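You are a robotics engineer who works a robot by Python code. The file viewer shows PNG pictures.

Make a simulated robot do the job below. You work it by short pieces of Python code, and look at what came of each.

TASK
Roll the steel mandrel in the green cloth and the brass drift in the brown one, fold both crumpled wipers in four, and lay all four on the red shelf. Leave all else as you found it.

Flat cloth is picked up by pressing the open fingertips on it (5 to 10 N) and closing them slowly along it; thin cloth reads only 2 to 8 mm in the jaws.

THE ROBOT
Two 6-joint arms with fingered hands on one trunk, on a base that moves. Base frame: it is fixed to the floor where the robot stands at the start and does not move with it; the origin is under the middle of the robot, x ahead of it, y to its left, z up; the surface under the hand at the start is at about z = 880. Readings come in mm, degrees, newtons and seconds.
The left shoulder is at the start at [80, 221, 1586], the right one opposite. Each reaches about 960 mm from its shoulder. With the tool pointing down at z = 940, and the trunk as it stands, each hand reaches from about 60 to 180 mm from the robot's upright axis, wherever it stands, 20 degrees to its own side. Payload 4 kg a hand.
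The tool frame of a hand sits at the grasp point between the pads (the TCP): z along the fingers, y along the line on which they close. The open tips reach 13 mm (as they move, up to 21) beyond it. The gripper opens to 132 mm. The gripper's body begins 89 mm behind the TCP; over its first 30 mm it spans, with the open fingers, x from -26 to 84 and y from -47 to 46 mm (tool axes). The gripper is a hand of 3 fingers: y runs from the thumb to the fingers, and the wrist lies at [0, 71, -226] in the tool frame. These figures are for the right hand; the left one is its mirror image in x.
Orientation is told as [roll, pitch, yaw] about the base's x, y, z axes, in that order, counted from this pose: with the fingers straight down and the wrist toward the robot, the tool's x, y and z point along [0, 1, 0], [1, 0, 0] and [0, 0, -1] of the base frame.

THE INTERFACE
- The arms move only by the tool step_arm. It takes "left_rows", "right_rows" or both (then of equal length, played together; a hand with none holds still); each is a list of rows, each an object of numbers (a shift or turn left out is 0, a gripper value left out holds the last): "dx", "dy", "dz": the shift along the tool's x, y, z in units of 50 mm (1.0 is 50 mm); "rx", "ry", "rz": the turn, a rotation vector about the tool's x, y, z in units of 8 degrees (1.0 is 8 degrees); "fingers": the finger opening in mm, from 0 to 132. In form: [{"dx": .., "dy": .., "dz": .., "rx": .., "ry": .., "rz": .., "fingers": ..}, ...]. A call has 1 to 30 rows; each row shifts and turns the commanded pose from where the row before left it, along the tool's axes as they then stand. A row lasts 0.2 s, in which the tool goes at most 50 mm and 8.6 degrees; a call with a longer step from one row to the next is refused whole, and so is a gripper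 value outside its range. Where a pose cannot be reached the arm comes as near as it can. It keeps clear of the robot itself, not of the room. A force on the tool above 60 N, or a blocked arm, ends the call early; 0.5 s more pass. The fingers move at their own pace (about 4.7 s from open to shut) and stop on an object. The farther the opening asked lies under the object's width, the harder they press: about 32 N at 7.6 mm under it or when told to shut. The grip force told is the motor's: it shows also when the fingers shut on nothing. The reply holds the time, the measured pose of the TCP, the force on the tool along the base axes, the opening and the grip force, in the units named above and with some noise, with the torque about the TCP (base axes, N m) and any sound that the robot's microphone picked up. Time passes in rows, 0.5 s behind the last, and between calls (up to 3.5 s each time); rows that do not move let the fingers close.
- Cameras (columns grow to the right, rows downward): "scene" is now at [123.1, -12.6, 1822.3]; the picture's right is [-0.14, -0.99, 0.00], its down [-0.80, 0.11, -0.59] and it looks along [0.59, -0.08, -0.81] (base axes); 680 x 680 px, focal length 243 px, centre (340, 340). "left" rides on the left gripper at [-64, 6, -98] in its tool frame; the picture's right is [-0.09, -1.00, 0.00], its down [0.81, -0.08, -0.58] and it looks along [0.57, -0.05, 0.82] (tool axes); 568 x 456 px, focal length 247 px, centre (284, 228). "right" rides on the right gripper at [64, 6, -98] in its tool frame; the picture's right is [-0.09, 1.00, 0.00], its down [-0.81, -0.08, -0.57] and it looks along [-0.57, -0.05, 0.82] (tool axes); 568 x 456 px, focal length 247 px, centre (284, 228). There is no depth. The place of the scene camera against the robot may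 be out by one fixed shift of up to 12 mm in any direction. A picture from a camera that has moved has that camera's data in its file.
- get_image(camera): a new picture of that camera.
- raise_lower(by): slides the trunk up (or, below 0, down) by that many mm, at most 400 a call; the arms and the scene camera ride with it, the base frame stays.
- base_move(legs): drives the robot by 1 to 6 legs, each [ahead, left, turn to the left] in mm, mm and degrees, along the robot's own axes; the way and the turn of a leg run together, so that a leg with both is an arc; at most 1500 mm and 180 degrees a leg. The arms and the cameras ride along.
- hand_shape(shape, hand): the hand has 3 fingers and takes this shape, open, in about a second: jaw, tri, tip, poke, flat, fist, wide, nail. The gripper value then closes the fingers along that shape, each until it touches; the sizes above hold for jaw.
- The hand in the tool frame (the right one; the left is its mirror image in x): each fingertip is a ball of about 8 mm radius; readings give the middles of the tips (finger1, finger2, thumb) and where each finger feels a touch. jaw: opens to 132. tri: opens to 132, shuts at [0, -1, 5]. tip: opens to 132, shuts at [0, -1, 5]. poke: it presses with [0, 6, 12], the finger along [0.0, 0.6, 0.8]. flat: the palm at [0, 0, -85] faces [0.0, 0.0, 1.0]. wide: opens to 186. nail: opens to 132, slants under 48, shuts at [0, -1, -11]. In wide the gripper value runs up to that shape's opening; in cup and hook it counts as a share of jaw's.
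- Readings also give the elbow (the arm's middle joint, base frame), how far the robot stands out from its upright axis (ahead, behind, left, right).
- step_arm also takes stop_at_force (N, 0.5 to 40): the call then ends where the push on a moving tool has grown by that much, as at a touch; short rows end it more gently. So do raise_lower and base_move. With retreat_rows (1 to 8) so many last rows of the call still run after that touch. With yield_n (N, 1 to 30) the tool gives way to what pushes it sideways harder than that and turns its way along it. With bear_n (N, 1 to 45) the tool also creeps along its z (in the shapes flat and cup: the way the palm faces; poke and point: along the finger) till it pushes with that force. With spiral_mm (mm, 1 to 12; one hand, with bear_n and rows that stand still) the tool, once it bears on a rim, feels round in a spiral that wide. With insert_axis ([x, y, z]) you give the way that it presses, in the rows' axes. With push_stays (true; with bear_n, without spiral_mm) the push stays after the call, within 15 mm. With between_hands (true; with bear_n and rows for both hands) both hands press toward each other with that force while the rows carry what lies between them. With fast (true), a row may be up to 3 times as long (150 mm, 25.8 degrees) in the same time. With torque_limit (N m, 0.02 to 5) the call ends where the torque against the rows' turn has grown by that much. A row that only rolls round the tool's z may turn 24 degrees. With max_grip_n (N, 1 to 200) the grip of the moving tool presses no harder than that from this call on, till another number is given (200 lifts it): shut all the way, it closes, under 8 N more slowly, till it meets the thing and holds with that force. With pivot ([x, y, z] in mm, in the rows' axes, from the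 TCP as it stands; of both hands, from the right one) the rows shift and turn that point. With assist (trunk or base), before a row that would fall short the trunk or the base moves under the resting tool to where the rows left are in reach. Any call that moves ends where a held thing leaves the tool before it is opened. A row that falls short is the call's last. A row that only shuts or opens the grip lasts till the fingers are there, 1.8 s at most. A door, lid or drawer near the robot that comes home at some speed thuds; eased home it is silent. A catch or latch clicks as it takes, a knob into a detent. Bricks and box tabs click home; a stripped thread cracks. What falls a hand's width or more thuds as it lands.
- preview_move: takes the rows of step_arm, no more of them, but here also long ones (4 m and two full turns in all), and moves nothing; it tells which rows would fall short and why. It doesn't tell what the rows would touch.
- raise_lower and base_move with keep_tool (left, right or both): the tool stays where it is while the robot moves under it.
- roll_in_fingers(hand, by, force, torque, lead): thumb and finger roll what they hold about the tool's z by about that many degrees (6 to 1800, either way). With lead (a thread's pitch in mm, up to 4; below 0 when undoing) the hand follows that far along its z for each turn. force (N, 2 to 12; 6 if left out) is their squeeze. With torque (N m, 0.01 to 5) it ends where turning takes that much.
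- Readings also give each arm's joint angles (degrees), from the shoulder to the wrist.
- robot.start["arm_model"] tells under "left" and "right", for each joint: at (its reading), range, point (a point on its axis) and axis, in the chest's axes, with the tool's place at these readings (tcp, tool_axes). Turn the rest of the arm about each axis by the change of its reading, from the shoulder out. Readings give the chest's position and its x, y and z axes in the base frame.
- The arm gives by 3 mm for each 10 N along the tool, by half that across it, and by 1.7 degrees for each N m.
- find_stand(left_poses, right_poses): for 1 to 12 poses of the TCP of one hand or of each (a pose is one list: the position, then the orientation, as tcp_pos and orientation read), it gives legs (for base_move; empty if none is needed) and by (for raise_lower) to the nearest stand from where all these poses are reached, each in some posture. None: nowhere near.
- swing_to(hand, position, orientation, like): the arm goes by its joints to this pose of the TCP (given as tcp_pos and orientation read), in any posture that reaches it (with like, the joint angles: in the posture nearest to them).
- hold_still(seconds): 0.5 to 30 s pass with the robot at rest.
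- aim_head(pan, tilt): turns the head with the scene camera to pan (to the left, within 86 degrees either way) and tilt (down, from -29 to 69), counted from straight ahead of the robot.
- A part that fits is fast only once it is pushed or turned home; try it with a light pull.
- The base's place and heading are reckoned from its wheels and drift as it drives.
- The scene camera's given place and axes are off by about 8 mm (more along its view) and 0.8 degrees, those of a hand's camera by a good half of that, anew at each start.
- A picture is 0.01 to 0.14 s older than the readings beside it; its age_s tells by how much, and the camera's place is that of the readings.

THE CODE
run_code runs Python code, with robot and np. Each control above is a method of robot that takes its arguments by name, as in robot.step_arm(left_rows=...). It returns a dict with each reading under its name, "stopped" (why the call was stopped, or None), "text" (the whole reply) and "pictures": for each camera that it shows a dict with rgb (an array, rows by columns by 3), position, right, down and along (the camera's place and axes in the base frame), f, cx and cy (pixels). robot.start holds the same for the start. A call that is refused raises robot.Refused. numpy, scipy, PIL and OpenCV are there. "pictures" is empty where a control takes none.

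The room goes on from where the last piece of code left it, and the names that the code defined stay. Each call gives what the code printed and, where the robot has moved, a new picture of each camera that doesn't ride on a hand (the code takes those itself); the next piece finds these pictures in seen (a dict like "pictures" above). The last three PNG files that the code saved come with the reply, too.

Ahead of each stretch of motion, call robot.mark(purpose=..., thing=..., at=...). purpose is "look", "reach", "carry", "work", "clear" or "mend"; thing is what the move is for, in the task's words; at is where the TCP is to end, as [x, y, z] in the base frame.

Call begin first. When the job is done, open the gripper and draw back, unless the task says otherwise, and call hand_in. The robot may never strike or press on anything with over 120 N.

Request:
begin()

```text
The code runs in /workdir/runs/start0.
clock: 0.0
left_tcp_pos: [728.5, 220.6, 1055.4]
left_orientation: [0.0, -28.6, 0.0]
left_wrist_force: [0.0, 0.0, 0.0]
left_torque: [0.0, 0.0, 0.0]
left_opening: 132.0
left_grasp_force: 0.0
left_shape: jaw
left_fingertips: [[-11.7, 74.4, 5.4], [11.9, 73.8, 5.1], [0.4, -74.1, 3.7]]
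left_joint angles: [0.0, 36.6, 0.0, 56.7, 0.0, -104.5, 0.0]
left_elbow: [334.0, 221.0, 1308.0]
right_tcp_pos: [627.9, -265.1, 1002.4]
right_orientation: [0.0, 0.1, 0.0]
right_wrist_force: [0.0, 0.0, 0.0]
right_torque: [0.0, 0.0, 0.0]
right_opening: 132.0
right_grasp_force: 0.0
right_shape: jaw
right_fingertips: [[12.6, 74.3, 4.8], [-11.9, 73.8, 5.4], [0.3, -74.6, 3.7]]
right_joint angles: [4.1, 45.1, 0.0, 31.2, -2.9, -116.1, -4.4]
right_elbow: [372.0, -242.0, 1348.0]
trunk travel left (down, up): [-839.0, 1.0]
robot x, y, heading: [2.6, 3.9, 0.2]
stands out: [810.0, 290.0, 290.0, 310.0]
chest position: [5.9, -0.2, 1586.1]
chest axes: [[1.0, 0.0, -0.0037], [0.0, 1.0, 0.0001], [0.0037, -0.0001, 1.0]]
head pan, tilt: [-8.2, 53.4]
at 0 s; pictures: scene
```

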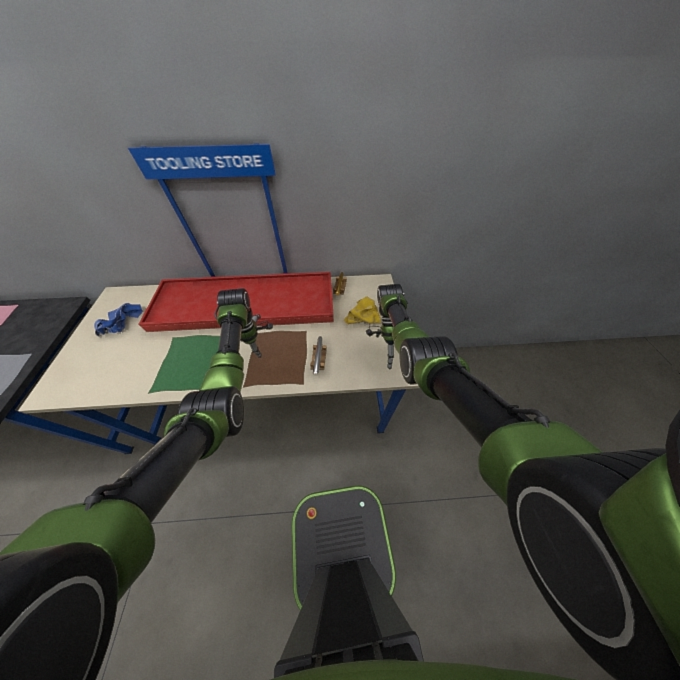

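```python
import numpy as np, cv2
from PIL import Image
print(robot.start.keys())
print(robot.start['arm_model'])
print([m for m in dir(robot) if not m.startswith('_')])
P={}
for c in ['scene','left','right']:
    r=robot.get_image(camera=c)
    p=r['pictures'][c]; P[c]=p
    print(c,{k:v for k,v in p.items() if k!='rgb'})
im=Image.fromarray(P['scene']['rgb']).crop((0,230,440,450)).resize((1760,880),Image.LANCZOS); im.save('a.png')
Image.fromarray(P['left']['rgb']).resize((1136,912),Image.LANCZOS).save('b.png')
Image.fromarray(P['right']['rgb']).resize((1136,912),Image.LANCZOS).save('c.png')
```

```text
dict_keys(['stopped', 'text', 'clock', 'left_tcp_pos', 'left_orientation', 'left_wrist_force', 'left_torque', 'left_opening', 'left_grasp_force', 'left_shape', 'left_fingertips', 'left_joint angles', 'left_elbow', 'right_tcp_pos', 'right_orientation', 'right_wrist_force', 'right_torque', 'right_opening', 'right_grasp_force', 'right_shape', 'right_fingertips', 'right_joint angles', 'right_elbow', 'trunk travel left (down, up)', 'robot x, y, heading', 'stands out', 'chest position', 'chest axes', 'head pan, tilt', 'pictures', 'arm_model'])
{'left': {'at': [-0.01, 36.63, 0.0, 56.71, 0.0, -104.55, 0.0], 'range': [[-107.0, 107.0], [-66.0, 124.0], [0.0, 0.0], [2.0, 147.0], [-164.0, 164.0], [-115.0, 115.0], [-172.0, 172.0]], 'point': [[73.7, 221.1, 104.0], [74.1, 221.0, 0.4], [141.5, 221.0, -89.6], [329.3, 220.9, -276.9], [440.9, 220.9, -308.0], [673.0, 220.9, -293.6], [659.6, 220.9, -362.3]], 'axis': [[-0.0037, 0.0001, 1.0], [-0.0002, -1.0, 0.0001], [0.0, 0.0, 0.0], [-0.0002, -1.0, 0.0001], [-0.9981, 0.0002, -0.062], [-0.0002, -1.0, 0.0], [0.1907, 0.0, 0.9817]], 'slides': [False, False, False, False, False, False, False], 'tcp': [720.6, 220.8, -525.2], 'tool_axes': [[0.0002, 1.0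, 0.0], [0.8746, -0.0001, 0.4849], [0.4849, -0.0001, -0.8746]]}, 'right': {'at': [4.11, 45.1, 0.0, 31.22, -2.93, -116.06, -4.44], 'range': [[-107.0, 107.0], [-66.0, 124.0], [0.0, 0.0], [2.0, 147.0], [-164.0, 164.0], [-115.0, 115.0], [-172.0, 172.0]], 'point': [[73.7, -220.6, 104.1], [74.1, -220.6, 0.5], [153.8, -226.3, -78.7], [366.6, -241.6, -236.3], [464.0, -248.6, -298.6], [689.6, -264.8, -352.8], [644.9, -264.8, -406.7]], 'axis': [[0.0037, -0.0001, -1.0], [-0.0717, -0.9974, -0.0001], [0.0, 0.0, 0.0], [-0.0717, -0.9974, -0.0001], [0.97, -0.0697, -0.2328], [-0.0597, -0.997, 0.0496], [-0.6377, -0.0001, -0.7703]], 'slides': [False, False, False, False, False, False, False], 'tcp': [620.3, -264.8, -578.8], 'tool_axes': [[0.0, 1.0, -0.0002], [1.0, 0.0, 0.0066], [0.0066, -0.0002, -1.0]]}}
['Refused', 'start']
scene {'position': array([ 123.1,  -12.6, 1822.3]), 'right': array([-1.420e-01, -9.899e-01,  4.000e-04]), 'down': array([-0.7974,  0.1141, -0.5925]), 'along': array([ 0.5865, -0.0844, -0.8055]), 'f': 242.7, 'cx': 340.0, 'cy': 340.0, 'age_s': 0.05}
left {'position': array([ 686.5,  156.2, 1143.9]), 'right': array([-0.8744, -0.0926, -0.4763]), 'down': array([-0.3413,  0.8152,  0.468 ]), 'along': array([ 0.3449,  0.5717, -0.7444]), 'f': 247.0, 'cx': 284.0, 'cy': 228.0, 'age_s': 0.03}
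right {'position': array([ 634.4, -200.7, 1101.5]), 'right': array([ 9.957e-01, -9.320e-02, -5.000e-04]), 'down': array([-0.0759, -0.8139,  0.576 ]), 'along': array([-0.0541, -0.5735, -0.8175]), 'f': 247.0, 'cx': 284.0, 'cy': 228.0, 'age_s': 0.037}
at 0 s; pictures: a.png, b.png, c.png
```

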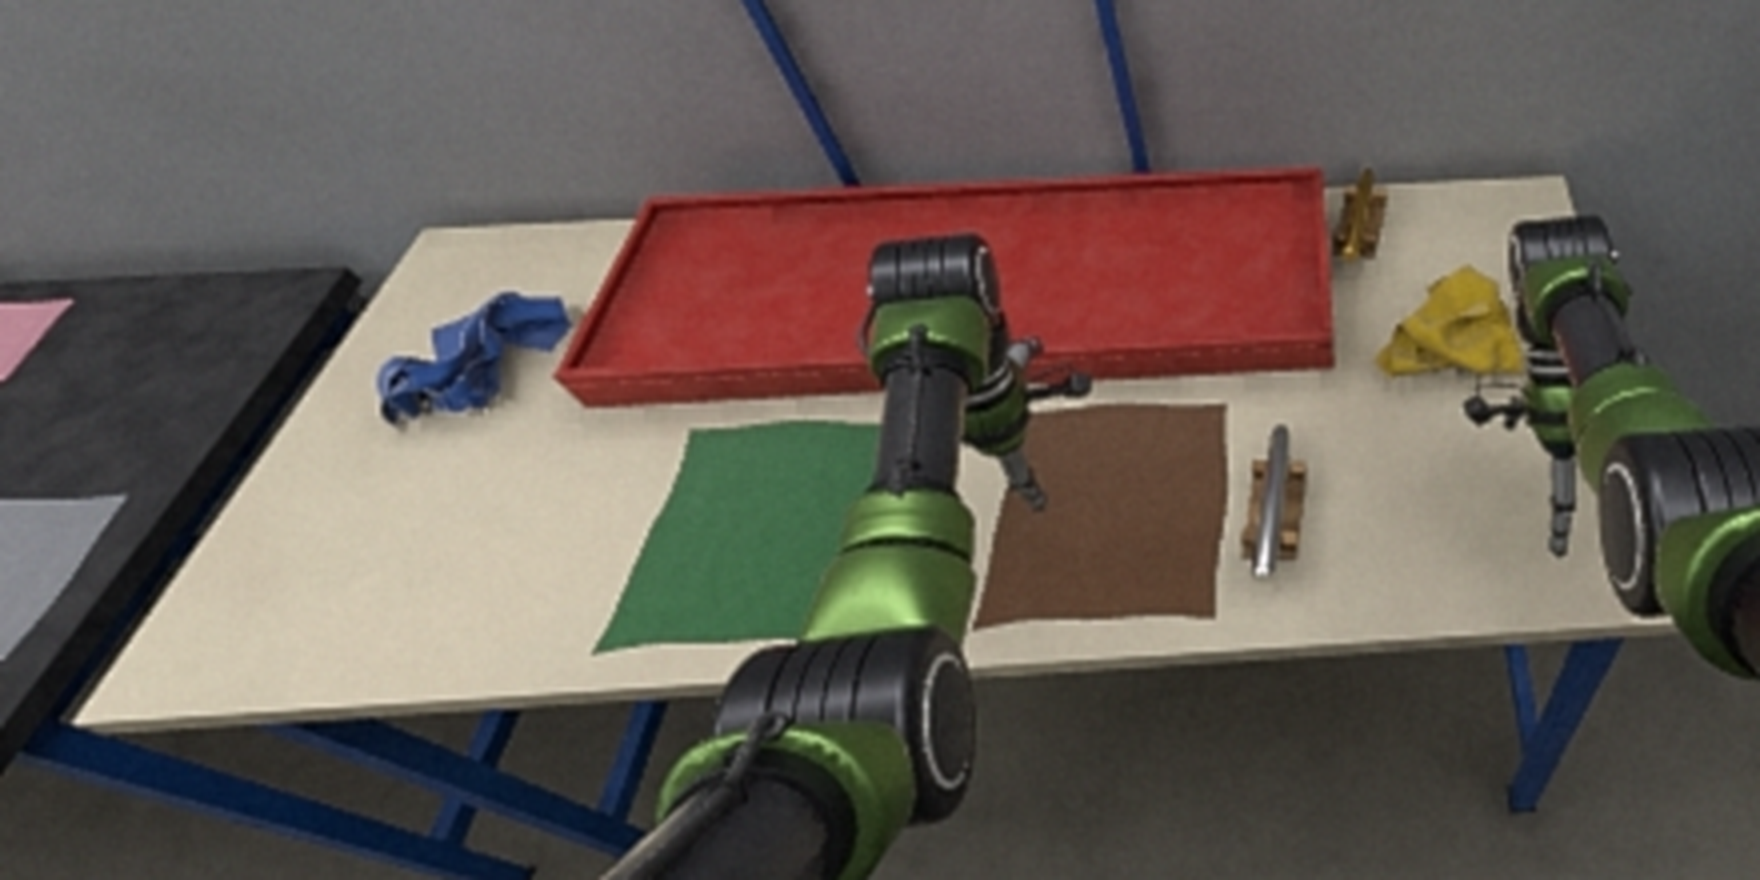

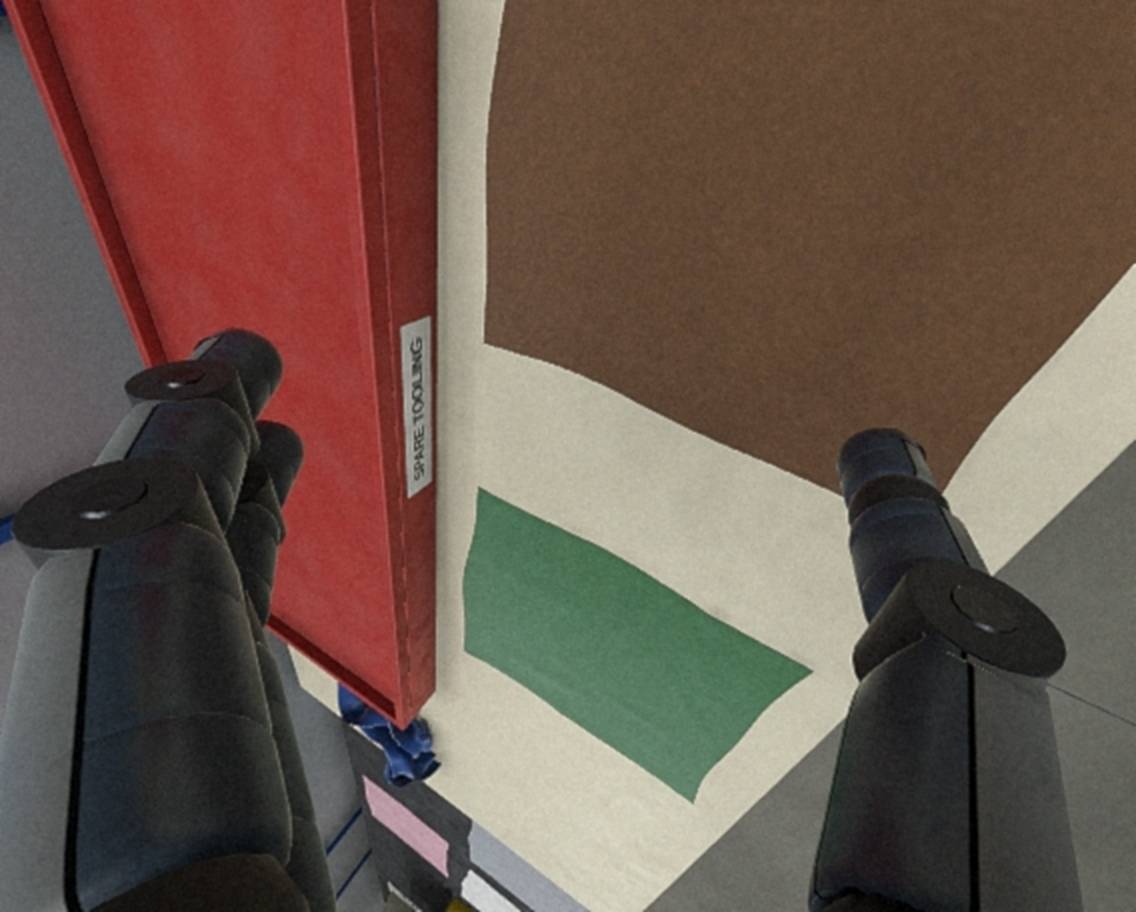

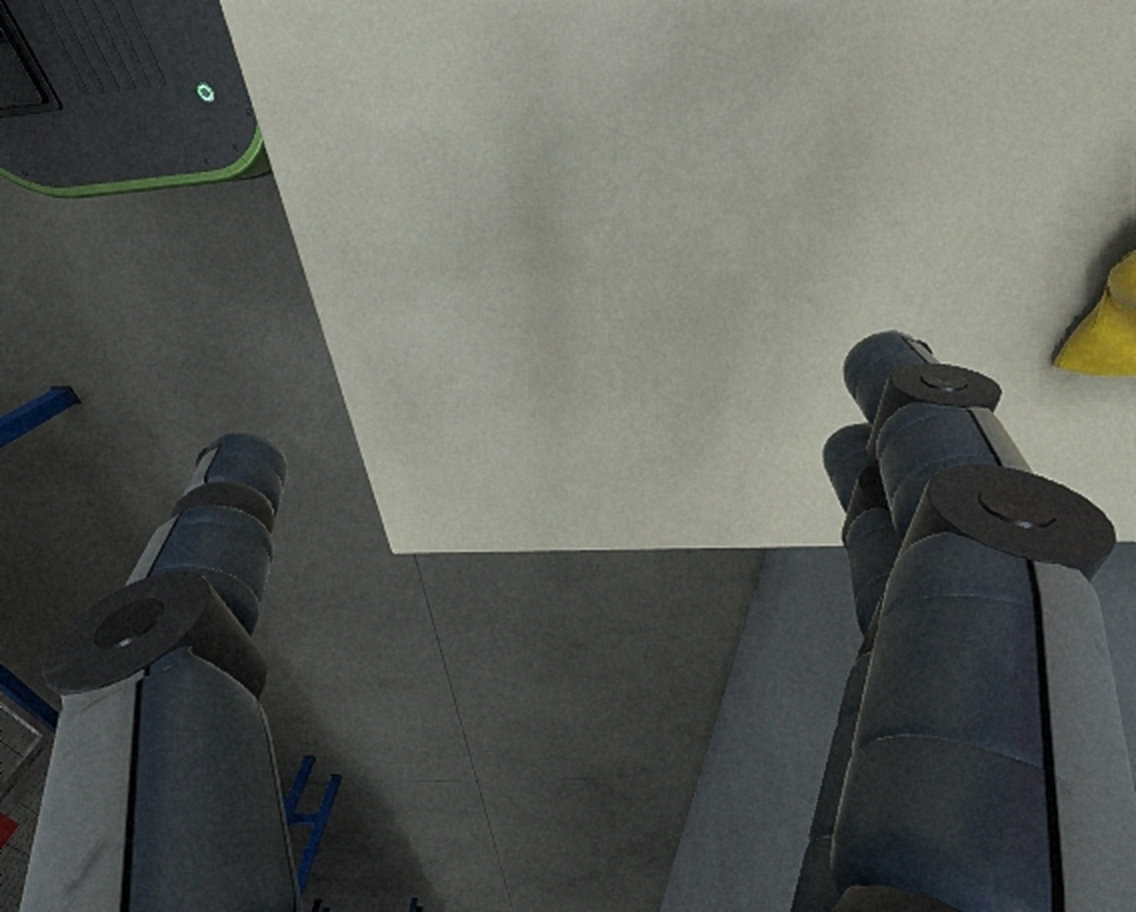

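```python
from scipy.spatial.transform import Rotation as Rot
from PIL import ImageDraw
def ray(p,u,v):
    d=p['along']+p['right']*(u-p['cx'])/p['f']+p['down']*(v-p['cy'])/p['f']
    return d/np.linalg.norm(d)
def onz(p,u,v,z=880):
    d=ray(p,u,v); o=np.array(p['position'],float); return o+d*(z-o[2])/d[2]
def proj(p,X):
    X=np.asarray(X,float)-p['position']
    z=X@p['along']
    return np.stack([p['cx']+p['f']*(X@p['right'])/z,p['cy']+p['f']*(X@p['down'])/z],-1)
def tri(obs):
    A=np.zeros((3,3));b=np.zeros(3)
    for p,u,v in obs:
        d=ray(p,u,v);M=np.eye(3)-np.outer(d,d);A+=M;b+=M@p['position']
    X=np.linalg.solve(A,b)
    return X,[np.round(proj(p,X)-[u,v],1) for p,u,v in obs]
def ortho(p,x0,x1,y0,y1,z=880,s=1.0,grid=50,name=None):
    # image: up=+x, left=+y
    H=int((x1-x0)*s);W=int((y1-y0)*s)
    xs=x1-(np.arange(H)+.5)/s; ys=y1-(np.arange(W)+.5)/s
    X=np.stack(list(np.meshgrid(xs,ys,indexing='ij'))+[np.full((H,W),float(z))],-1)
    uv=proj(p,X).astype(np.float32)
    behind=((X-p['position'])@p['along'])<=1
    uv[behind]=-10
    im=cv2.remap(np.ascontiguousarray(p['rgb']),uv[...,0]-.5,uv[...,1]-.5,cv2.INTER_CUBIC)
    raw=im.copy()
    im=Image.fromarray(im)
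    if grid:
        d=ImageDraw.Draw(im,'RGBA')
        for x in range(int(np.ceil(x0/grid))*grid,int(x1)+1,grid):
            r=(x1-x)*s; d.line([(0,r),(W,r)],fill=(0,255,255,60)); d.text((2,r-11),str(x),fill=(255,0,255,255))
        for y in range(int(np.ceil(y0/grid))*grid,int(y1)+1,grid):
            c=(y1-y)*s; d.line([(c,0),(c,H)],fill=(0,255,255,60)); d.text((c+2,2),str(y),fill=(255,0,255,255))
    if name: im.save(name)
    return raw
ortho(P['scene'],450,1250,-550,1150,880,1.1,name='a.png')
ortho(P['left'],450,1250,-100,1150,880,1.1,name='b.png')
ortho(P['right'],450,1050,-550,-50,880,1.5,name='c.png')
print(robot.start['text'])
```

```text
clock: 0.0
left_tcp_pos: [728.5, 220.6, 1055.4]
left_orientation: [0.0, -28.6, 0.0]
left_wrist_force: [0.0, 0.0, 0.0]
left_torque: [0.0, 0.0, 0.0]
left_opening: 132.0
left_grasp_force: 0.0
left_shape: jaw
left_fingertips: [[-11.7, 74.4, 5.4], [11.9, 73.8, 5.1], [0.4, -74.1, 3.7]]
left_joint angles: [0.0, 36.6, 0.0, 56.7, 0.0, -104.5, 0.0]
left_elbow: [334.0, 221.0, 1308.0]
right_tcp_pos: [627.9, -265.1, 1002.4]
right_orientation: [0.0, 0.1, 0.0]
right_wrist_force: [0.0, 0.0, 0.0]
right_torque: [0.0, 0.0, 0.0]
right_opening: 132.0
right_grasp_force: 0.0
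right_shape: jaw
right_fingertips: [[12.6, 74.3, 4.8], [-11.9, 73.8, 5.4], [0.3, -74.6, 3.7]]
right_joint angles: [4.1, 45.1, 0.0, 31.2, -2.9, -116.1, -4.4]
right_elbow: [372.0, -242.0, 1348.0]
trunk travel left (down, up): [-839.0, 1.0]
robot x, y, heading: [2.6, 3.9, 0.2]
stands out: [810.0, 290.0, 290.0, 310.0]
chest position: [5.9, -0.2, 1586.1]
chest axes: [[1.0, 0.0, -0.0037], [0.0, 1.0, 0.0001], [0.0037, -0.0001, 1.0]]
head pan, tilt: [-8.2, 53.4]
at 0 s; pictures: a.png, b.png, c.png
```

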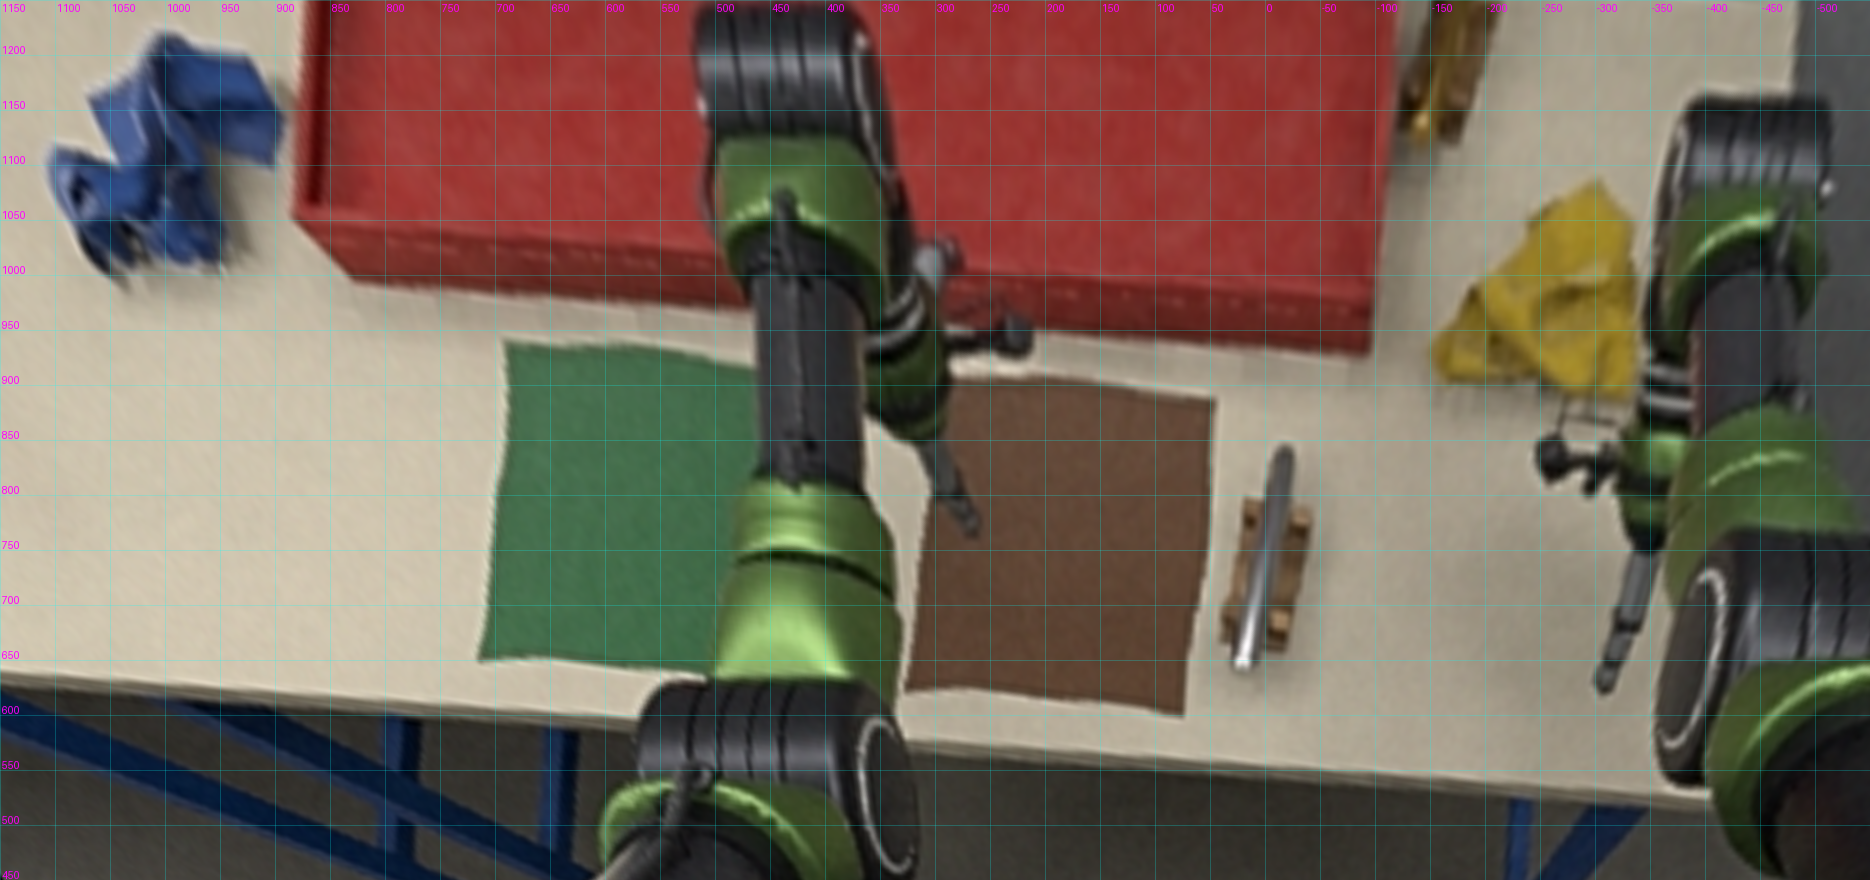

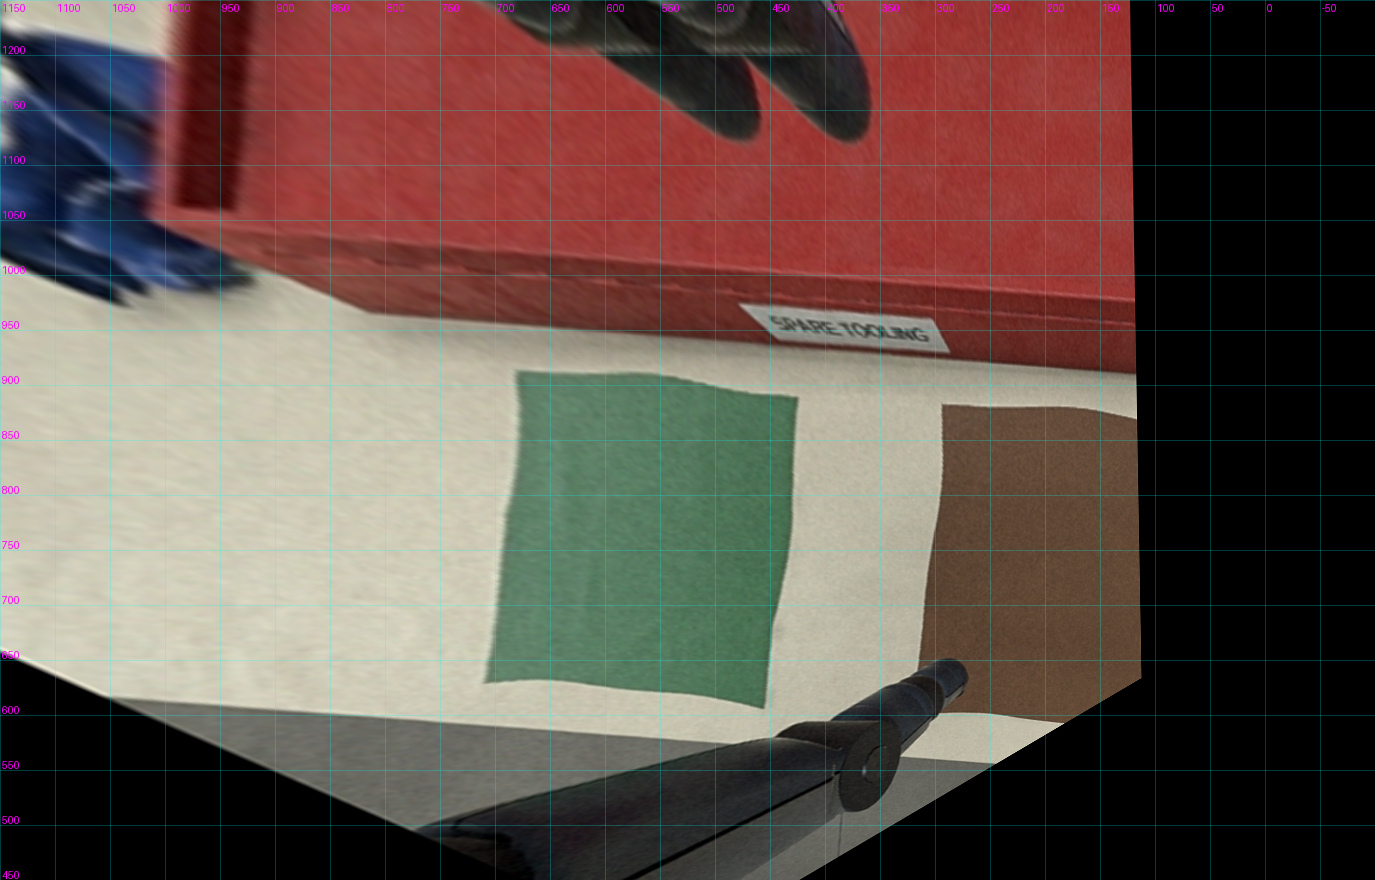

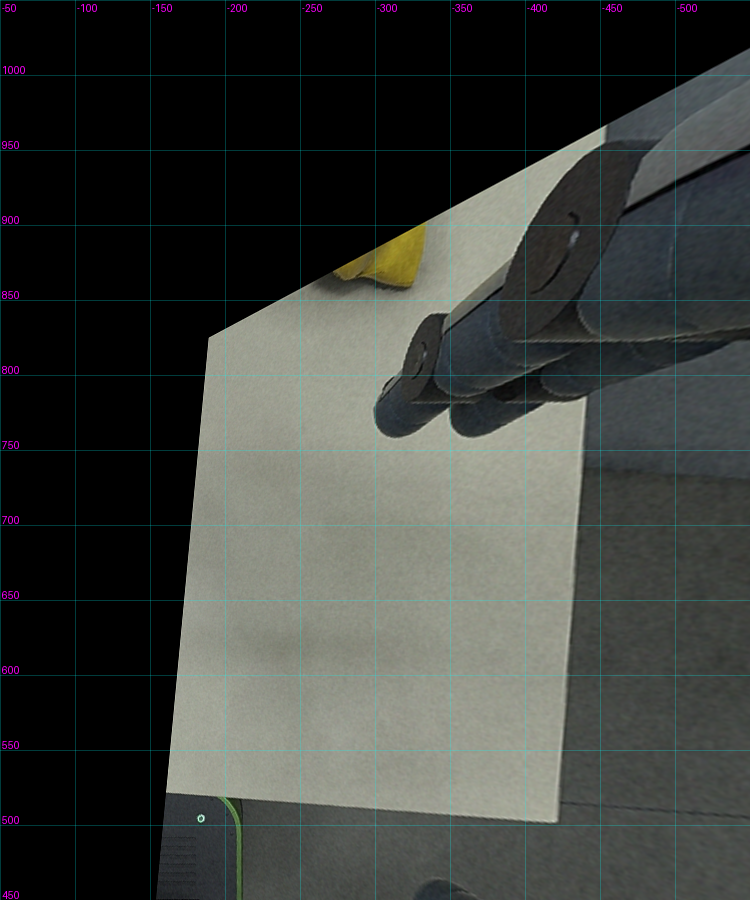

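```python
R0=np.array([[0,1,0],[1,0,0],[0,0,-1]],float).T
def ori2R(o): return Rot.from_euler('xyz',o,degrees=True).as_matrix()@R0
def R2ori(R): return Rot.from_matrix(R@R0.T).as_euler('xyz',degrees=True)
S=robot.start
print(ori2R(S['left_orientation']).T)
def cam_in_tool(p,S,h):
    R=ori2R(S[h+'_orientation']);t=np.array(S[h+'_tcp_pos'])
    q=dict(p); q['position']=R.T@(p['position']-t)
    for k in('right','down','along'): q[k]=R.T@p[k]
    return q
CT={h:cam_in_tool(P[h],S,h) for h in('left','right')}
print({k:v for k,v in CT['right'].items() if k!='rgb'})
def onx(p,u,v,x):
    d=ray(p,u,v);o=p['position'];return o+d*(x-o[0])/d[0]
q=CT['right']
for t in S['right_fingertips']: print(t,proj(q,t)*2)
for nm,u,v,x in[('f1 dist',945,382,22),('f1 mid',1018,508,24),('th mid',128,620,12),('th dist',225,495,8)]:
    print(nm,onx(q,u/2,v/2,x))
ps=P['scene']
for z in(150,250,350): print(z,onz(ps,340,487,z),onz(ps,295,520,z),onz(ps,385,515,z))
print('right cam base corner',[onz(P['right'],130,60,z) for z in(150,250,350)])
Image.fromarray(ps['rgb']).crop((240,440,460,680)).resize((880,960),Image.LANCZOS).save('a.png')
Image.fromarray(ps['rgb']).crop((295,260,415,390)).resize((960,1040),Image.LANCZOS).save('b.png')
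```

```text
[[ 0.          1.          0.        ]
 [ 0.87798298  0.          0.47869186]
 [ 0.47869186  0.         -0.87798298]]
{'position': array([ 64.4       ,   6.32702806, -99.1111937 ]), 'right': array([-0.0932    ,  0.99569936, -0.00123782]), 'down': array([-0.8139    , -0.07690519, -0.57586665]), 'along': array([-0.5735    , -0.05267311,  0.81759318]), 'f': 247.0, 'cx': 284.0, 'cy': 228.0, 'age_s': 0.037}
[12.6, 74.3, 4.8] [889.87894148 354.13311854]
[-11.9, 73.8, 5.4] [859.57833234 443.13233396]
[0.3, -74.6, 3.7] [272.85166266 452.79765814]
f1 dist [ 22.          64.62719627 -25.87028727]
f1 mid [ 24.          52.27457619 -58.07182864]
th mid [ 12.         -60.15115609 -55.88474305]
th dist [  8.         -67.4982603  -23.03214376]
150 [271.78693977 -34.56169257 150.        ] [151.88762914 234.23360157 150.        ] [ 103.02413924 -264.49158375  150.        ]
250 [262.89577552 -33.24842985 250.        ] [150.16618985 219.4734747  250.        ] [ 104.22463322 -249.42900026  250.        ]
350 [254.00461127 -31.93516712 350.        ] [148.44475057 204.71334784 350.        ] [ 105.42512719 -234.36641677  350.        ]
right cam base corner [array([ 143.85701065, -170.64116056,  150.        ]), array([ 195.41171263, -173.80026087,  250.        ]), array([ 246.96641461, -176.95936118,  350.        ])]
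at 0 s; pictures: a.png, b.png
```

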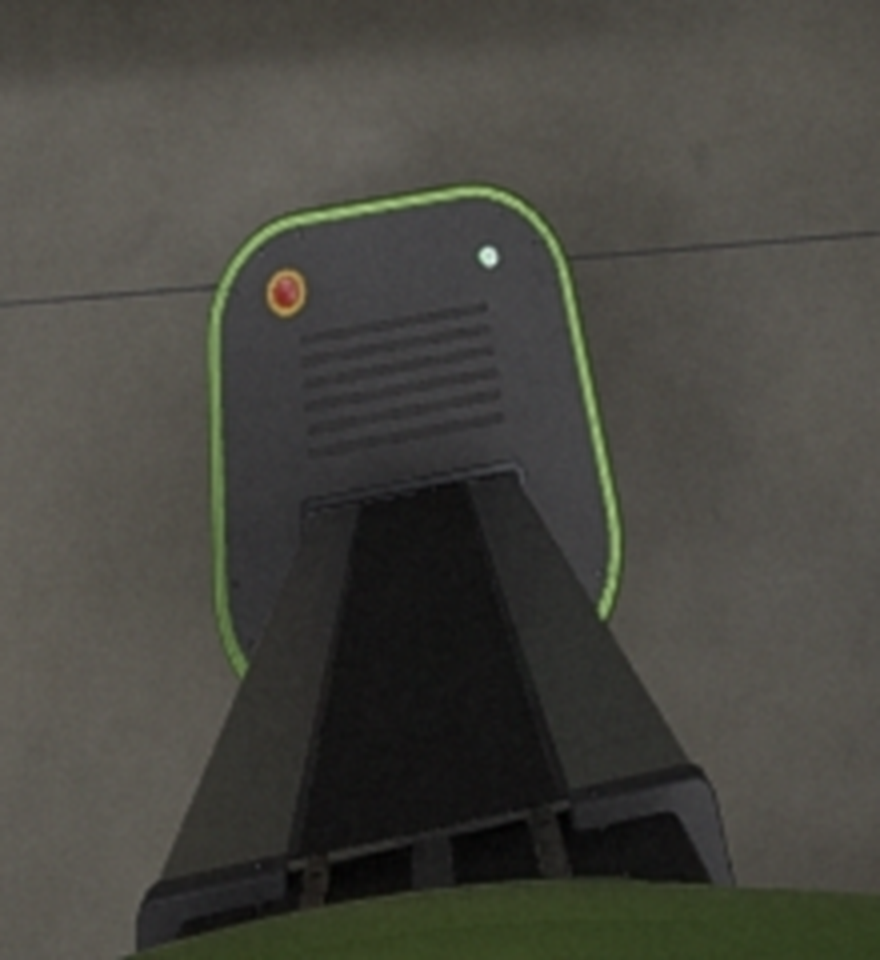

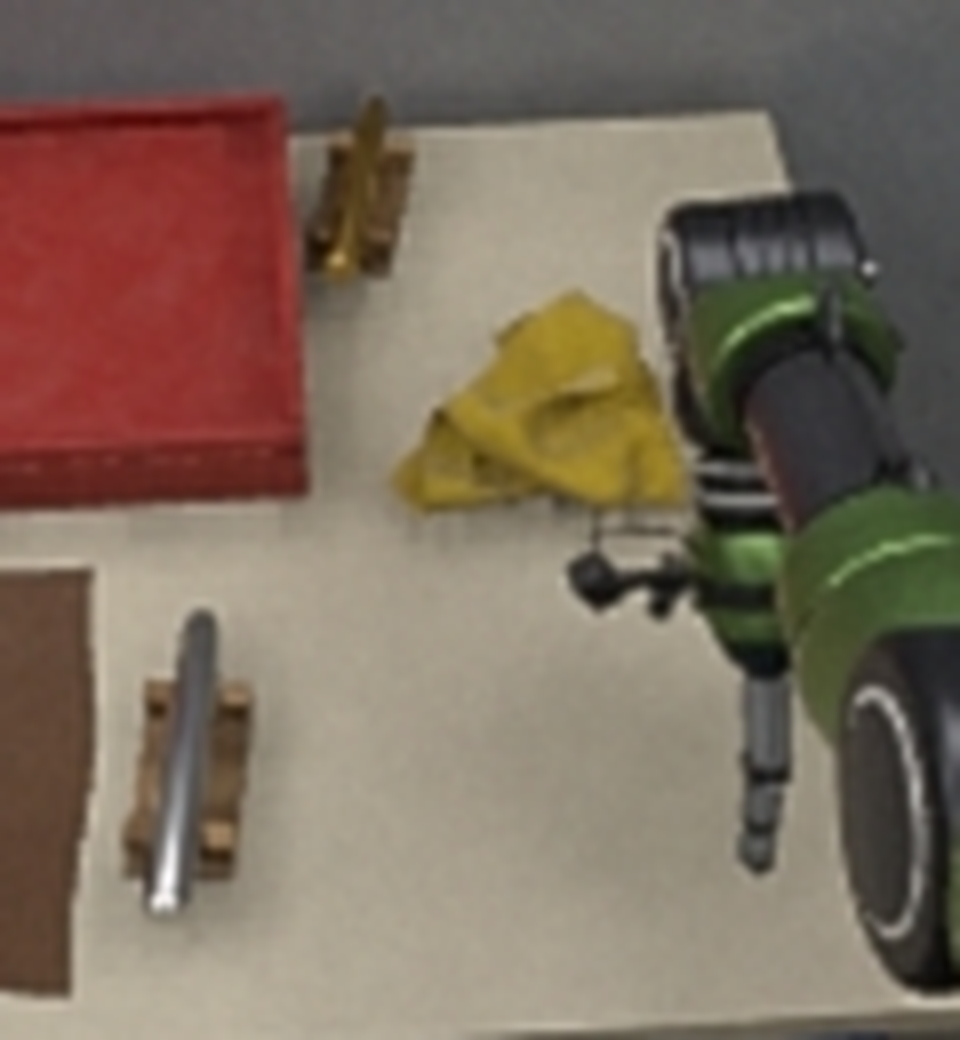

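```python
from scipy.optimize import least_squares
AM=S['arm_model']
JI=[0,1,3,4,5,6]
def rodr(a,t):
    K=np.array([[0,-a[2],a[1]],[a[2],0,-a[0]],[-a[1],a[0],0]])
    return np.eye(3)+np.sin(t)*K+(1-np.cos(t))*K@K
MOD={}
for h in AM:
    m=AM[h]
    ax=np.array(m['axis'])[JI]; ax/=np.linalg.norm(ax,axis=1)[:,None]
    Rt=np.array(m['tool_axes']).T; U,_,Vt=np.linalg.svd(Rt)
    MOD[h]=dict(ax=ax,pt=np.array(m['point'])[JI],at=np.array(m['at'])[JI],rg=np.array(m['range'])[JI],tcp=np.array(m['tcp']),R=U@Vt)
def fk(h,q,full=False):
    m=MOD[h];R=np.eye(3);t=np.zeros(3);pts=[];axs=[]
    for i in range(6):
        p=R@m['pt'][i]+t;a=R@m['ax'][i];pts.append(p);axs.append(a)
        Q=rodr(a,np.radians(q[i]-m['at'][i]));R=Q@R;t=Q@(t-p)+p
    if full: return R@m['tcp']+t,R@m['R'],np.array(pts),np.array(axs)
    return R@m['tcp']+t,R@m['R']
def ik1(h,p,R,q0,it=60):
    m=MOD[h];q=np.array(q0,float)
    for k in range(it):
        pp,RR,pts,axs=fk(h,q,True)
        e=np.r_[p-pp,200*Rot.from_matrix(R@RR.T).as_rotvec()]
        if np.linalg.norm(e)<0.05:break
        J=np.vstack([np.cross(axs,pp-pts).T,200*axs.T])
        dq=np.degrees(J.T@np.linalg.solve(J@J.T+100*np.eye(6),e))
        dq*=min(1,20/np.abs(dq).max())
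        q=np.clip(q+dq,m['rg'][:,0],m['rg'][:,1])
    return q,np.linalg.norm(e)
def marg(h,q):
    rg=MOD[h]['rg'];return np.minimum(q-rg[:,0],rg[:,1]-q).min()
def ikall(h,p,R):
    out=[]
    for j5 in(0,-110,110):
      for j6 in(-70,70):
        for j7 in(-100,0,100):
            q,e=ik1(h,p,R,[0,20,60,j5,j6,j7],40)
            if e<0.5 and not any(np.abs(q-o).max()<3 for o in out): out.append(q)
    return out
print('col front',onz(ps,343.7,561,300))
for h in('left',):
  for dz in(-700,-600,-500):
    for x in(380,520,660):
        row=[]
        for ori in([0,0,0],[0,-20,0],[0,0,-45],[0,0,-90],[0,0,-135],[0,0,90]):
            s=ikall(h,np.array([x,100,dz]),ori2R(ori))
            row.append(int(max([marg(h,q) for q in s])) if s else None)
        print(h,dz,x,row)
```

```text
col front [-37.35466044  -7.61207739 300.        ]
left -700 380 [None, 14, None, 13, 39, 38]
left -700 520 [11, 17, 12, 24, 48, 39]
left -700 660 [None, None, None, None, None, None]
left -600 380 [None, None, None, None, 27, 26]
left -600 520 [None, 0, None, 8, 34, 25]
left -600 660 [None, 13, None, 10, 46, 36]
left -500 380 [None, None, None, None, 13, 12]
left -500 520 [None, None, None, None, 21, 13]
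left -500 660 [None, None, None, 10, 32, 21]
at 0 s; pictures: none, as the robot has not moved
```

```python
def bestm(h,p,R,seeds=([0,30,50,0,-100,0],[0,30,50,0,-80,90],[0,30,50,0,-80,-90],[0,20,40,90,60,0],[0,20,40,-90,60,0],[0,20,40,0,60,90],[0,20,40,0,60,-90])):
    b=None
    for s in seeds:
        q,e=ik1(h,np.array(p,float),R,s,80)
        if e<1 and (b is None or marg(h,q)>b[0]): b=(marg(h,q),q)
    return b
for yaw in(0,20,45):
  for dz in(-695,-650,-600):
    print('yaw',yaw,'dz',dz,[ (x,(lambda b:None if b is None else int(b[0]))(bestm('left',[x,100,dz],ori2R([0,0,yaw]),seeds=([0,30,50,0,-100,0],)))) for x in range(380,701,40)])
pl=P['left']
e=[onz(pl,u/2,v/2) for u,v in[(1136,438),(995,570),(838,730),(645,910)]]
e=np.array(e);print(e,np.degrees(np.arctan(np.polyfit(e[:,1],e[:,0],1)[0])))
e=np.array([onz(pl,u/2,v/2) for u,v in[(438,5),(437,300),(436,690)]]);print(e,np.degrees(np.arctan(np.polyfit(e[:,1],e[:,0],1)[0])))
print([onz(P['right'],u/2,v/2) for u,v in[(220,0),(393,553),(840,546)]])
print([onz(ps,u/4,230+v/4) for u,v in[(72,722),(700,690),(1000,668),(1660,625),(1563,176),(424,229)]])
```

```text
yaw 0 dz -695 [(380, None), (420, None), (460, 1), (500, 5), (540, None), (580, None), (620, None), (660, None), (700, None)]
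yaw 0 dz -650 [(380, None), (420, None), (460, None), (500, None), (540, 1), (580, None), (620, None), (660, None), (700, None)]
yaw 0 dz -600 [(380, None), (420, None), (460, None), (500, None), (540, None), (580, None), (620, None), (660, None), (700, None)]
yaw 20 dz -695 [(380, 2), (420, 3), (460, 4), (500, 8), (540, 17), (580, None), (620, None), (660, None), (700, None)]
yaw 20 dz -650 [(380, None), (420, None), (460, None), (500, None), (540, 3), (580, 15), (620, None), (660, None), (700, None)]
yaw 20 dz -600 [(380, None), (420, None), (460, None), (500, None), (540, None), (580, None), (620, None), (660, None), (700, None)]
yaw 45 dz -695 [(380, 12), (420, 12), (460, 13), (500, 15), (540, 20), (580, None), (620, None), (660, None), (700, None)]
yaw 45 dz -650 [(380, 5), (420, 5), (460, 6), (500, 8), (540, 11), (580, 16), (620, None), (660, None), (700, None)]
yaw 45 dz -600 [(380, None), (420, None), (460, None), (500, 0), (540, 2), (580, 6), (620, 13), (660, None), (700, None)]
[[ 555.86106102  243.99693497  880.        ]
 [ 563.20687121  327.3615447   880.        ]
 [ 572.34946686  500.88251009  880.        ]
 [ 615.14320497 1043.56821337  880.        ]] 4.2163086668669445
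[[910.11486285 118.82827601 880.        ]
 [922.37652428 272.94852081 880.        ]
 [964.7023398  811.93077666 880.        ]] 4.499810404077213
[array([ 521.83661911, -160.72224959,  880.        ]), array([ 501.75219835, -420.96594081,  880.        ]), array([ 783.64757696, -440.92523251,  880.        ])]
[array([ 646.46025734, 1203.23909398,  880.        ]), array([592.79153258, 595.017257  , 880.        ]), array([573.78547854, 296.06067018, 880.        ]), array([ 523.97878817, -390.79715007,  880.        ]), array([1254.59512507, -484.15453272,  880.        ]), array([1371.02679254, 1163.64854354,  880.        ])]
at 0 s; pictures: none, as the robot has not moved
```

```python
from scipy.spatial.transform import Slerp
from scipy.ndimage import gaussian_filter1d
def Rz(a): return Rot.from_euler('z',a,degrees=True).as_matrix()
def Ry(a): return Rot.from_euler('y',a,degrees=True).as_matrix()
def Rx(a): return Rot.from_euler('x',a,degrees=True).as_matrix()
TF=dict(o=np.array([501.8,-421.0,0]),R=Rz(-4.3))   # bench frame: u depth, v left, origin front right corner
def b2t(p): return TF['R'].T@(np.asarray(p,float)-TF['o'])
def t2b(p): return TF['R']@np.asarray(p,float)+TF['o']
ST=dict(S)
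def upd(r):
    ST.update({k:v for k,v in r.items() if k!='pictures'}); return r
def pose(h): return b2t(ST[h+'_tcp_pos']),TF['R'].T@ori2R(ST[h+'_orientation'])
def O(yaw,pitch=0,roll=0): return Rz(yaw)@Ry(pitch)@Rx(roll)@R0
def picT(p):
    q=dict(p);q['position']=b2t(p['position'])
    for k in('right','down','along'): q[k]=TF['R'].T@np.asarray(p[k])
    return q
LOG=[]
def shot(c):
    r=robot.get_image(camera=c);upd(r);q=picT(r['pictures'][c]);q['cam']=c;q['st']=dict(ST);LOG.append(q);return q
def chest(): return b2t(ST['chest position']),TF['R'].T@np.array(ST['chest axes']).T
def jq(h): return np.array(ST[h+'_joint angles'])[JI]
def show(r=None):
    if r is not None:
        upd(r);print('t',r.get('clock'),'stopped:',r.get('stopped'))
        for l in r['text'].split('\n'):
            if l.split(':')[0] not in r and l.strip(): print('  >',l)
    for h in('left','right'):
        p,R=pose(h);print(h,np.round(p,1),np.round(R2ori(R),1),'open',ST[h+'_opening'],'grip',ST[h+'_grasp_force'],'F',ST[h+'_wrist_force'],'q',np.round(jq(h)).astype(int))
    c,Rc=chest();print('chest',np.round(c,1),round(np.degrees(np.arctan2(Rc[1,0],Rc[0,0])),1))
def mark(purpose,thing,at): robot.mark(purpose=purpose,thing=thing,at=[float(x) for x in np.round(t2b(at),1)])
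def dense(start,wps,v,w,rnd):
    Ps=[start[0]];Rs=[start[1]];Fs=[start[2]];T=[0.]
    for wp in wps:
        p=np.array(wp[0],float) if wp[0] is not None else Ps[-1];R=wp[1] if len(wp)>1 and wp[1] is not None else Rs[-1]
        f=wp[2] if len(wp)>2 and wp[2] is not None else Fs[-1];vv=wp[3] if len(wp)>3 else v
        a=np.degrees(Rot.from_matrix(R@Rs[-1].T).magnitude())
        T.append(T[-1]+max(np.linalg.norm(p-Ps[-1])/vv,a/w,1e-3));Ps.append(p);Rs.append(R);Fs.append(f)
    T=np.array(T);pad=2.5*rnd;ts=np.arange(-pad,T[-1]+pad+.05,.05);tc=np.clip(ts,0,T[-1])
    pp=np.stack([np.interp(tc,T,np.array(Ps)[:,i]) for i in range(3)],1)
    qq=Slerp(T,Rot.from_matrix(np.array(Rs)))(tc).as_quat()
    for i in range(1,len(qq)):
        if qq[i]@qq[i-1]<0: qq[i]*=-1
    if rnd>0:
        pp=gaussian_filter1d(pp,rnd/.05,axis=0,mode='nearest',truncate=2.5);qq=gaussian_filter1d(qq,rnd/.05,axis=0,mode='nearest',truncate=2.5)
    return ts,pp,qq,np.interp(tc,T,Fs)
def plan(left=None,right=None,v=45,w=8.2,rnd=0.6,start={},n=None):
    D={}
    for h,wps in(('left',left),('right',right)):
        if wps is None: continue
        st=start.get(h) or pose(h)
        hasf=any(len(x)>2 and x[2] is not None for x in wps)
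        D[h]=(st,dense((st[0],st[1],st[2] if len(st)>2 else ST[h+'_opening']),wps,v,w,rnd),hasf)
    N=n or max(int(np.ceil(d[1][0][-1]-d[1][0][0])) for d in D.values())
    out={}
    for h,(st,(ts,pp,qq,ff),hasf) in D.items():
        idx=np.round(np.linspace(0,len(ts)-1,N+1)).astype(int)[1:]
        out[h]=[(st[0],st[1],None)]+[(pp[i],Rot.from_quat(qq[i]).as_matrix(),float(ff[i]) if hasf else None) for i in idx]
    return out
def torows(seq):
    rows=[]
    for (p0,Ra,_),(p1,Rb,f) in zip(seq[:-1],seq[1:]):
        d=Ra.T@(p1-p0)/50;rv=np.degrees(Rot.from_matrix(Ra.T@Rb).as_rotvec())/8
        r=dict(dx=d[0],dy=d[1],dz=d[2],rx=rv[0],ry=rv[1],rz=rv[2]);r={k:round(float(x),5) for k,x in r.items()}
        if f is not None: r['fingers']=round(float(np.clip(f,0,132)),1)
        rows.append(r)
    return rows
def check(pl,ch=None,q0={},verbose=True):
    c,Rc=ch or chest();res={};geo={}
    for h,seq in pl.items():
        q=q0.get(h,jq(h));worst=0;mm=999;jump=0;geo[h]=[]
        for p,R,_ in seq:
            qn,e=ik1(h,Rc.T@(p-c)-np.array([0,0,5.]),Rc.T@R,q,50);jump=max(jump,np.abs(qn-q).max());q=qn;worst=max(worst,e);mm=min(mm,marg(h,q))
            pts=fk(h,q,True)[2];geo[h].append([Rc@pts[i]+c for i in(1,2,4)]+[p-R[:,2]*120,p])
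        res[h]=q
        if verbose: print(h,'rows',len(seq)-1,'err',round(worst,1),'margin',round(mm,1),'jump',round(jump),'qend',np.round(q).astype(int),'wrist',np.round(geo[h][-1][2]))
    if len(pl)==2 and verbose:
        def samp(g): return np.concatenate([np.linspace(g[i],g[i+1],8) for i in(1,2)])
        print('arm gap',round(min(np.linalg.norm(samp(a)[:,None]-samp(b)[None],axis=2).min() for a,b in zip(geo['left'],geo['right']))))
    return res
CMD={}
def run(pl,**kw):
    rows={h:torows(s) for h,s in pl.items()};N=len(next(iter(rows.values())))
    k=int(np.ceil(N/30));m=int(np.ceil(N/k))
    for i in range(0,N,m):
        r=robot.step_arm(**{h+'_rows':x[i:i+m] for h,x in rows.items()},**kw);upd(r)
        if r['stopped']: break
    for h,s in pl.items(): CMD[h]=s[-1][:2] if not r['stopped'] else None
    show(r);return r
def prev(pl):
    r=robot.preview_move(**{h+'_rows':torows(s)[:30] for h,s in pl.items()});print(r['text'][:900])
def drive(u,v,yaw=0,**kw):
    x,y,hd=ST['robot x, y, heading'];tb=t2b([u,v,0]);turn=yaw+np.degrees(np.arctan2(TF['R'][1,0],TF['R'][0,0]))-hd
    d=Rz(hd+turn/2).T@np.array([tb[0]-x,tb[1]-y,0])
    r=robot.base_move(legs=[[float(d[0]),float(d[1]),float(turn)]],**kw);show(r);print('base',np.round(b2t(ST['robot x, y, heading'][:2]+[0]),1));return r
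PT={c:picT(P[c]) for c in P}
# dry check of the poses of the first job from the stand u=-380, v=1005, trunk 150 lower
ch=(np.array([-377,1005,1436.]),np.eye(3))
for h,p,R in[('right',[167,432,905],O(85)),('right',[230,1005,893],O(180)),('right',[305,905,893],O(178)),('left',[305,1105,893],O(-178)),('left',[170,1105,893],O(-178)),('left',[300,1005,915],O(0,-65)),('left',[40,1005,925],O(0,-65))]:
    b=bestm(h,np.array(p)-ch[0],R,seeds=([0,30,50,0,-60,140 if h=='right' else -140],[0,30,50,0,-60,-140 if h=='right' else 140],[0,30,50,0,-60,0]));print(h,p,b and (round(b[0]),np.round(b[1])))
mark('reach','steel mandrel',[167,432,1000])
drive(-380,1005)
```

```text
right [167, 432, 905] (35, array([  31.,   28.,   70.,  -36.,  -80., -115.]))
right [230, 1005, 893] (20, array([ -26.,   21.,   79.,  -18.,  -64., -152.]))
right [305, 905, 893] (10, array([ -13.,   27.,   68.,  -11.,  -57., -162.]))
left [305, 1105, 893] (10, array([ -13.,   27.,   68.,  -11.,  -57., -162.]))
left [170, 1105, 893] (12, array([ -17.,    6.,   98.,  -13.,  -67., -160.]))
left [300, 1005, 915] (43, array([-27.,  16.,  79., -12., -72.,  29.]))
left [40, 1005, 925] (31, array([-53., -16., 115., -20., -84.,  52.]))
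t 3.8 stopped: None
left [ 340.1 1213.5 1056.2] [  0.1 -28.5   0.6] open 132.0 grip 0.0 F [0.1, -0.3, 0.0] q [   0   37   57    0 -105    0]
right [ 245.   726.9 1002. ] [0.1 0.1 0.6] open 132.0 grip 0.0 F [-0.2, 0.5, -0.3] q [   4   45   31   -3 -116   -4]
chest [-380.1  984.1 1586.1] 0.6
base [-386.5  989.7    0. ]
at 4 s; pictures: scene
```

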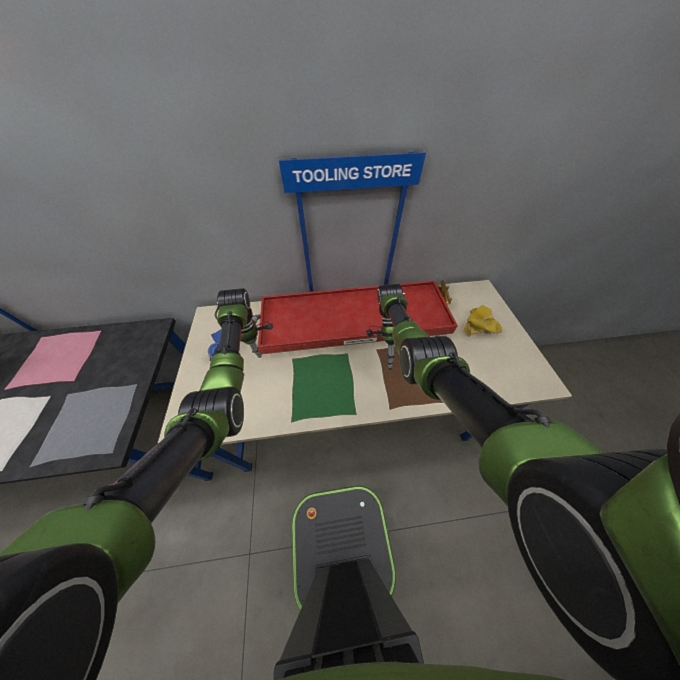

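```python
s1=shot('scene');l1=shot('left');r1=shot('right')
ortho(s1,-50,780,-50,1750,880,1.0,name='a.png')
def big(p,name,box=None,k=2):
    im=Image.fromarray(p['rgb'])
    if box: im=im.crop(box)
    im.resize((int(im.width*k),int(im.height*k)),Image.LANCZOS).save(name)
big(l1,'b.png');big(r1,'c.png')
```

```text
at 4 s; pictures: a.png, b.png, c.png
```

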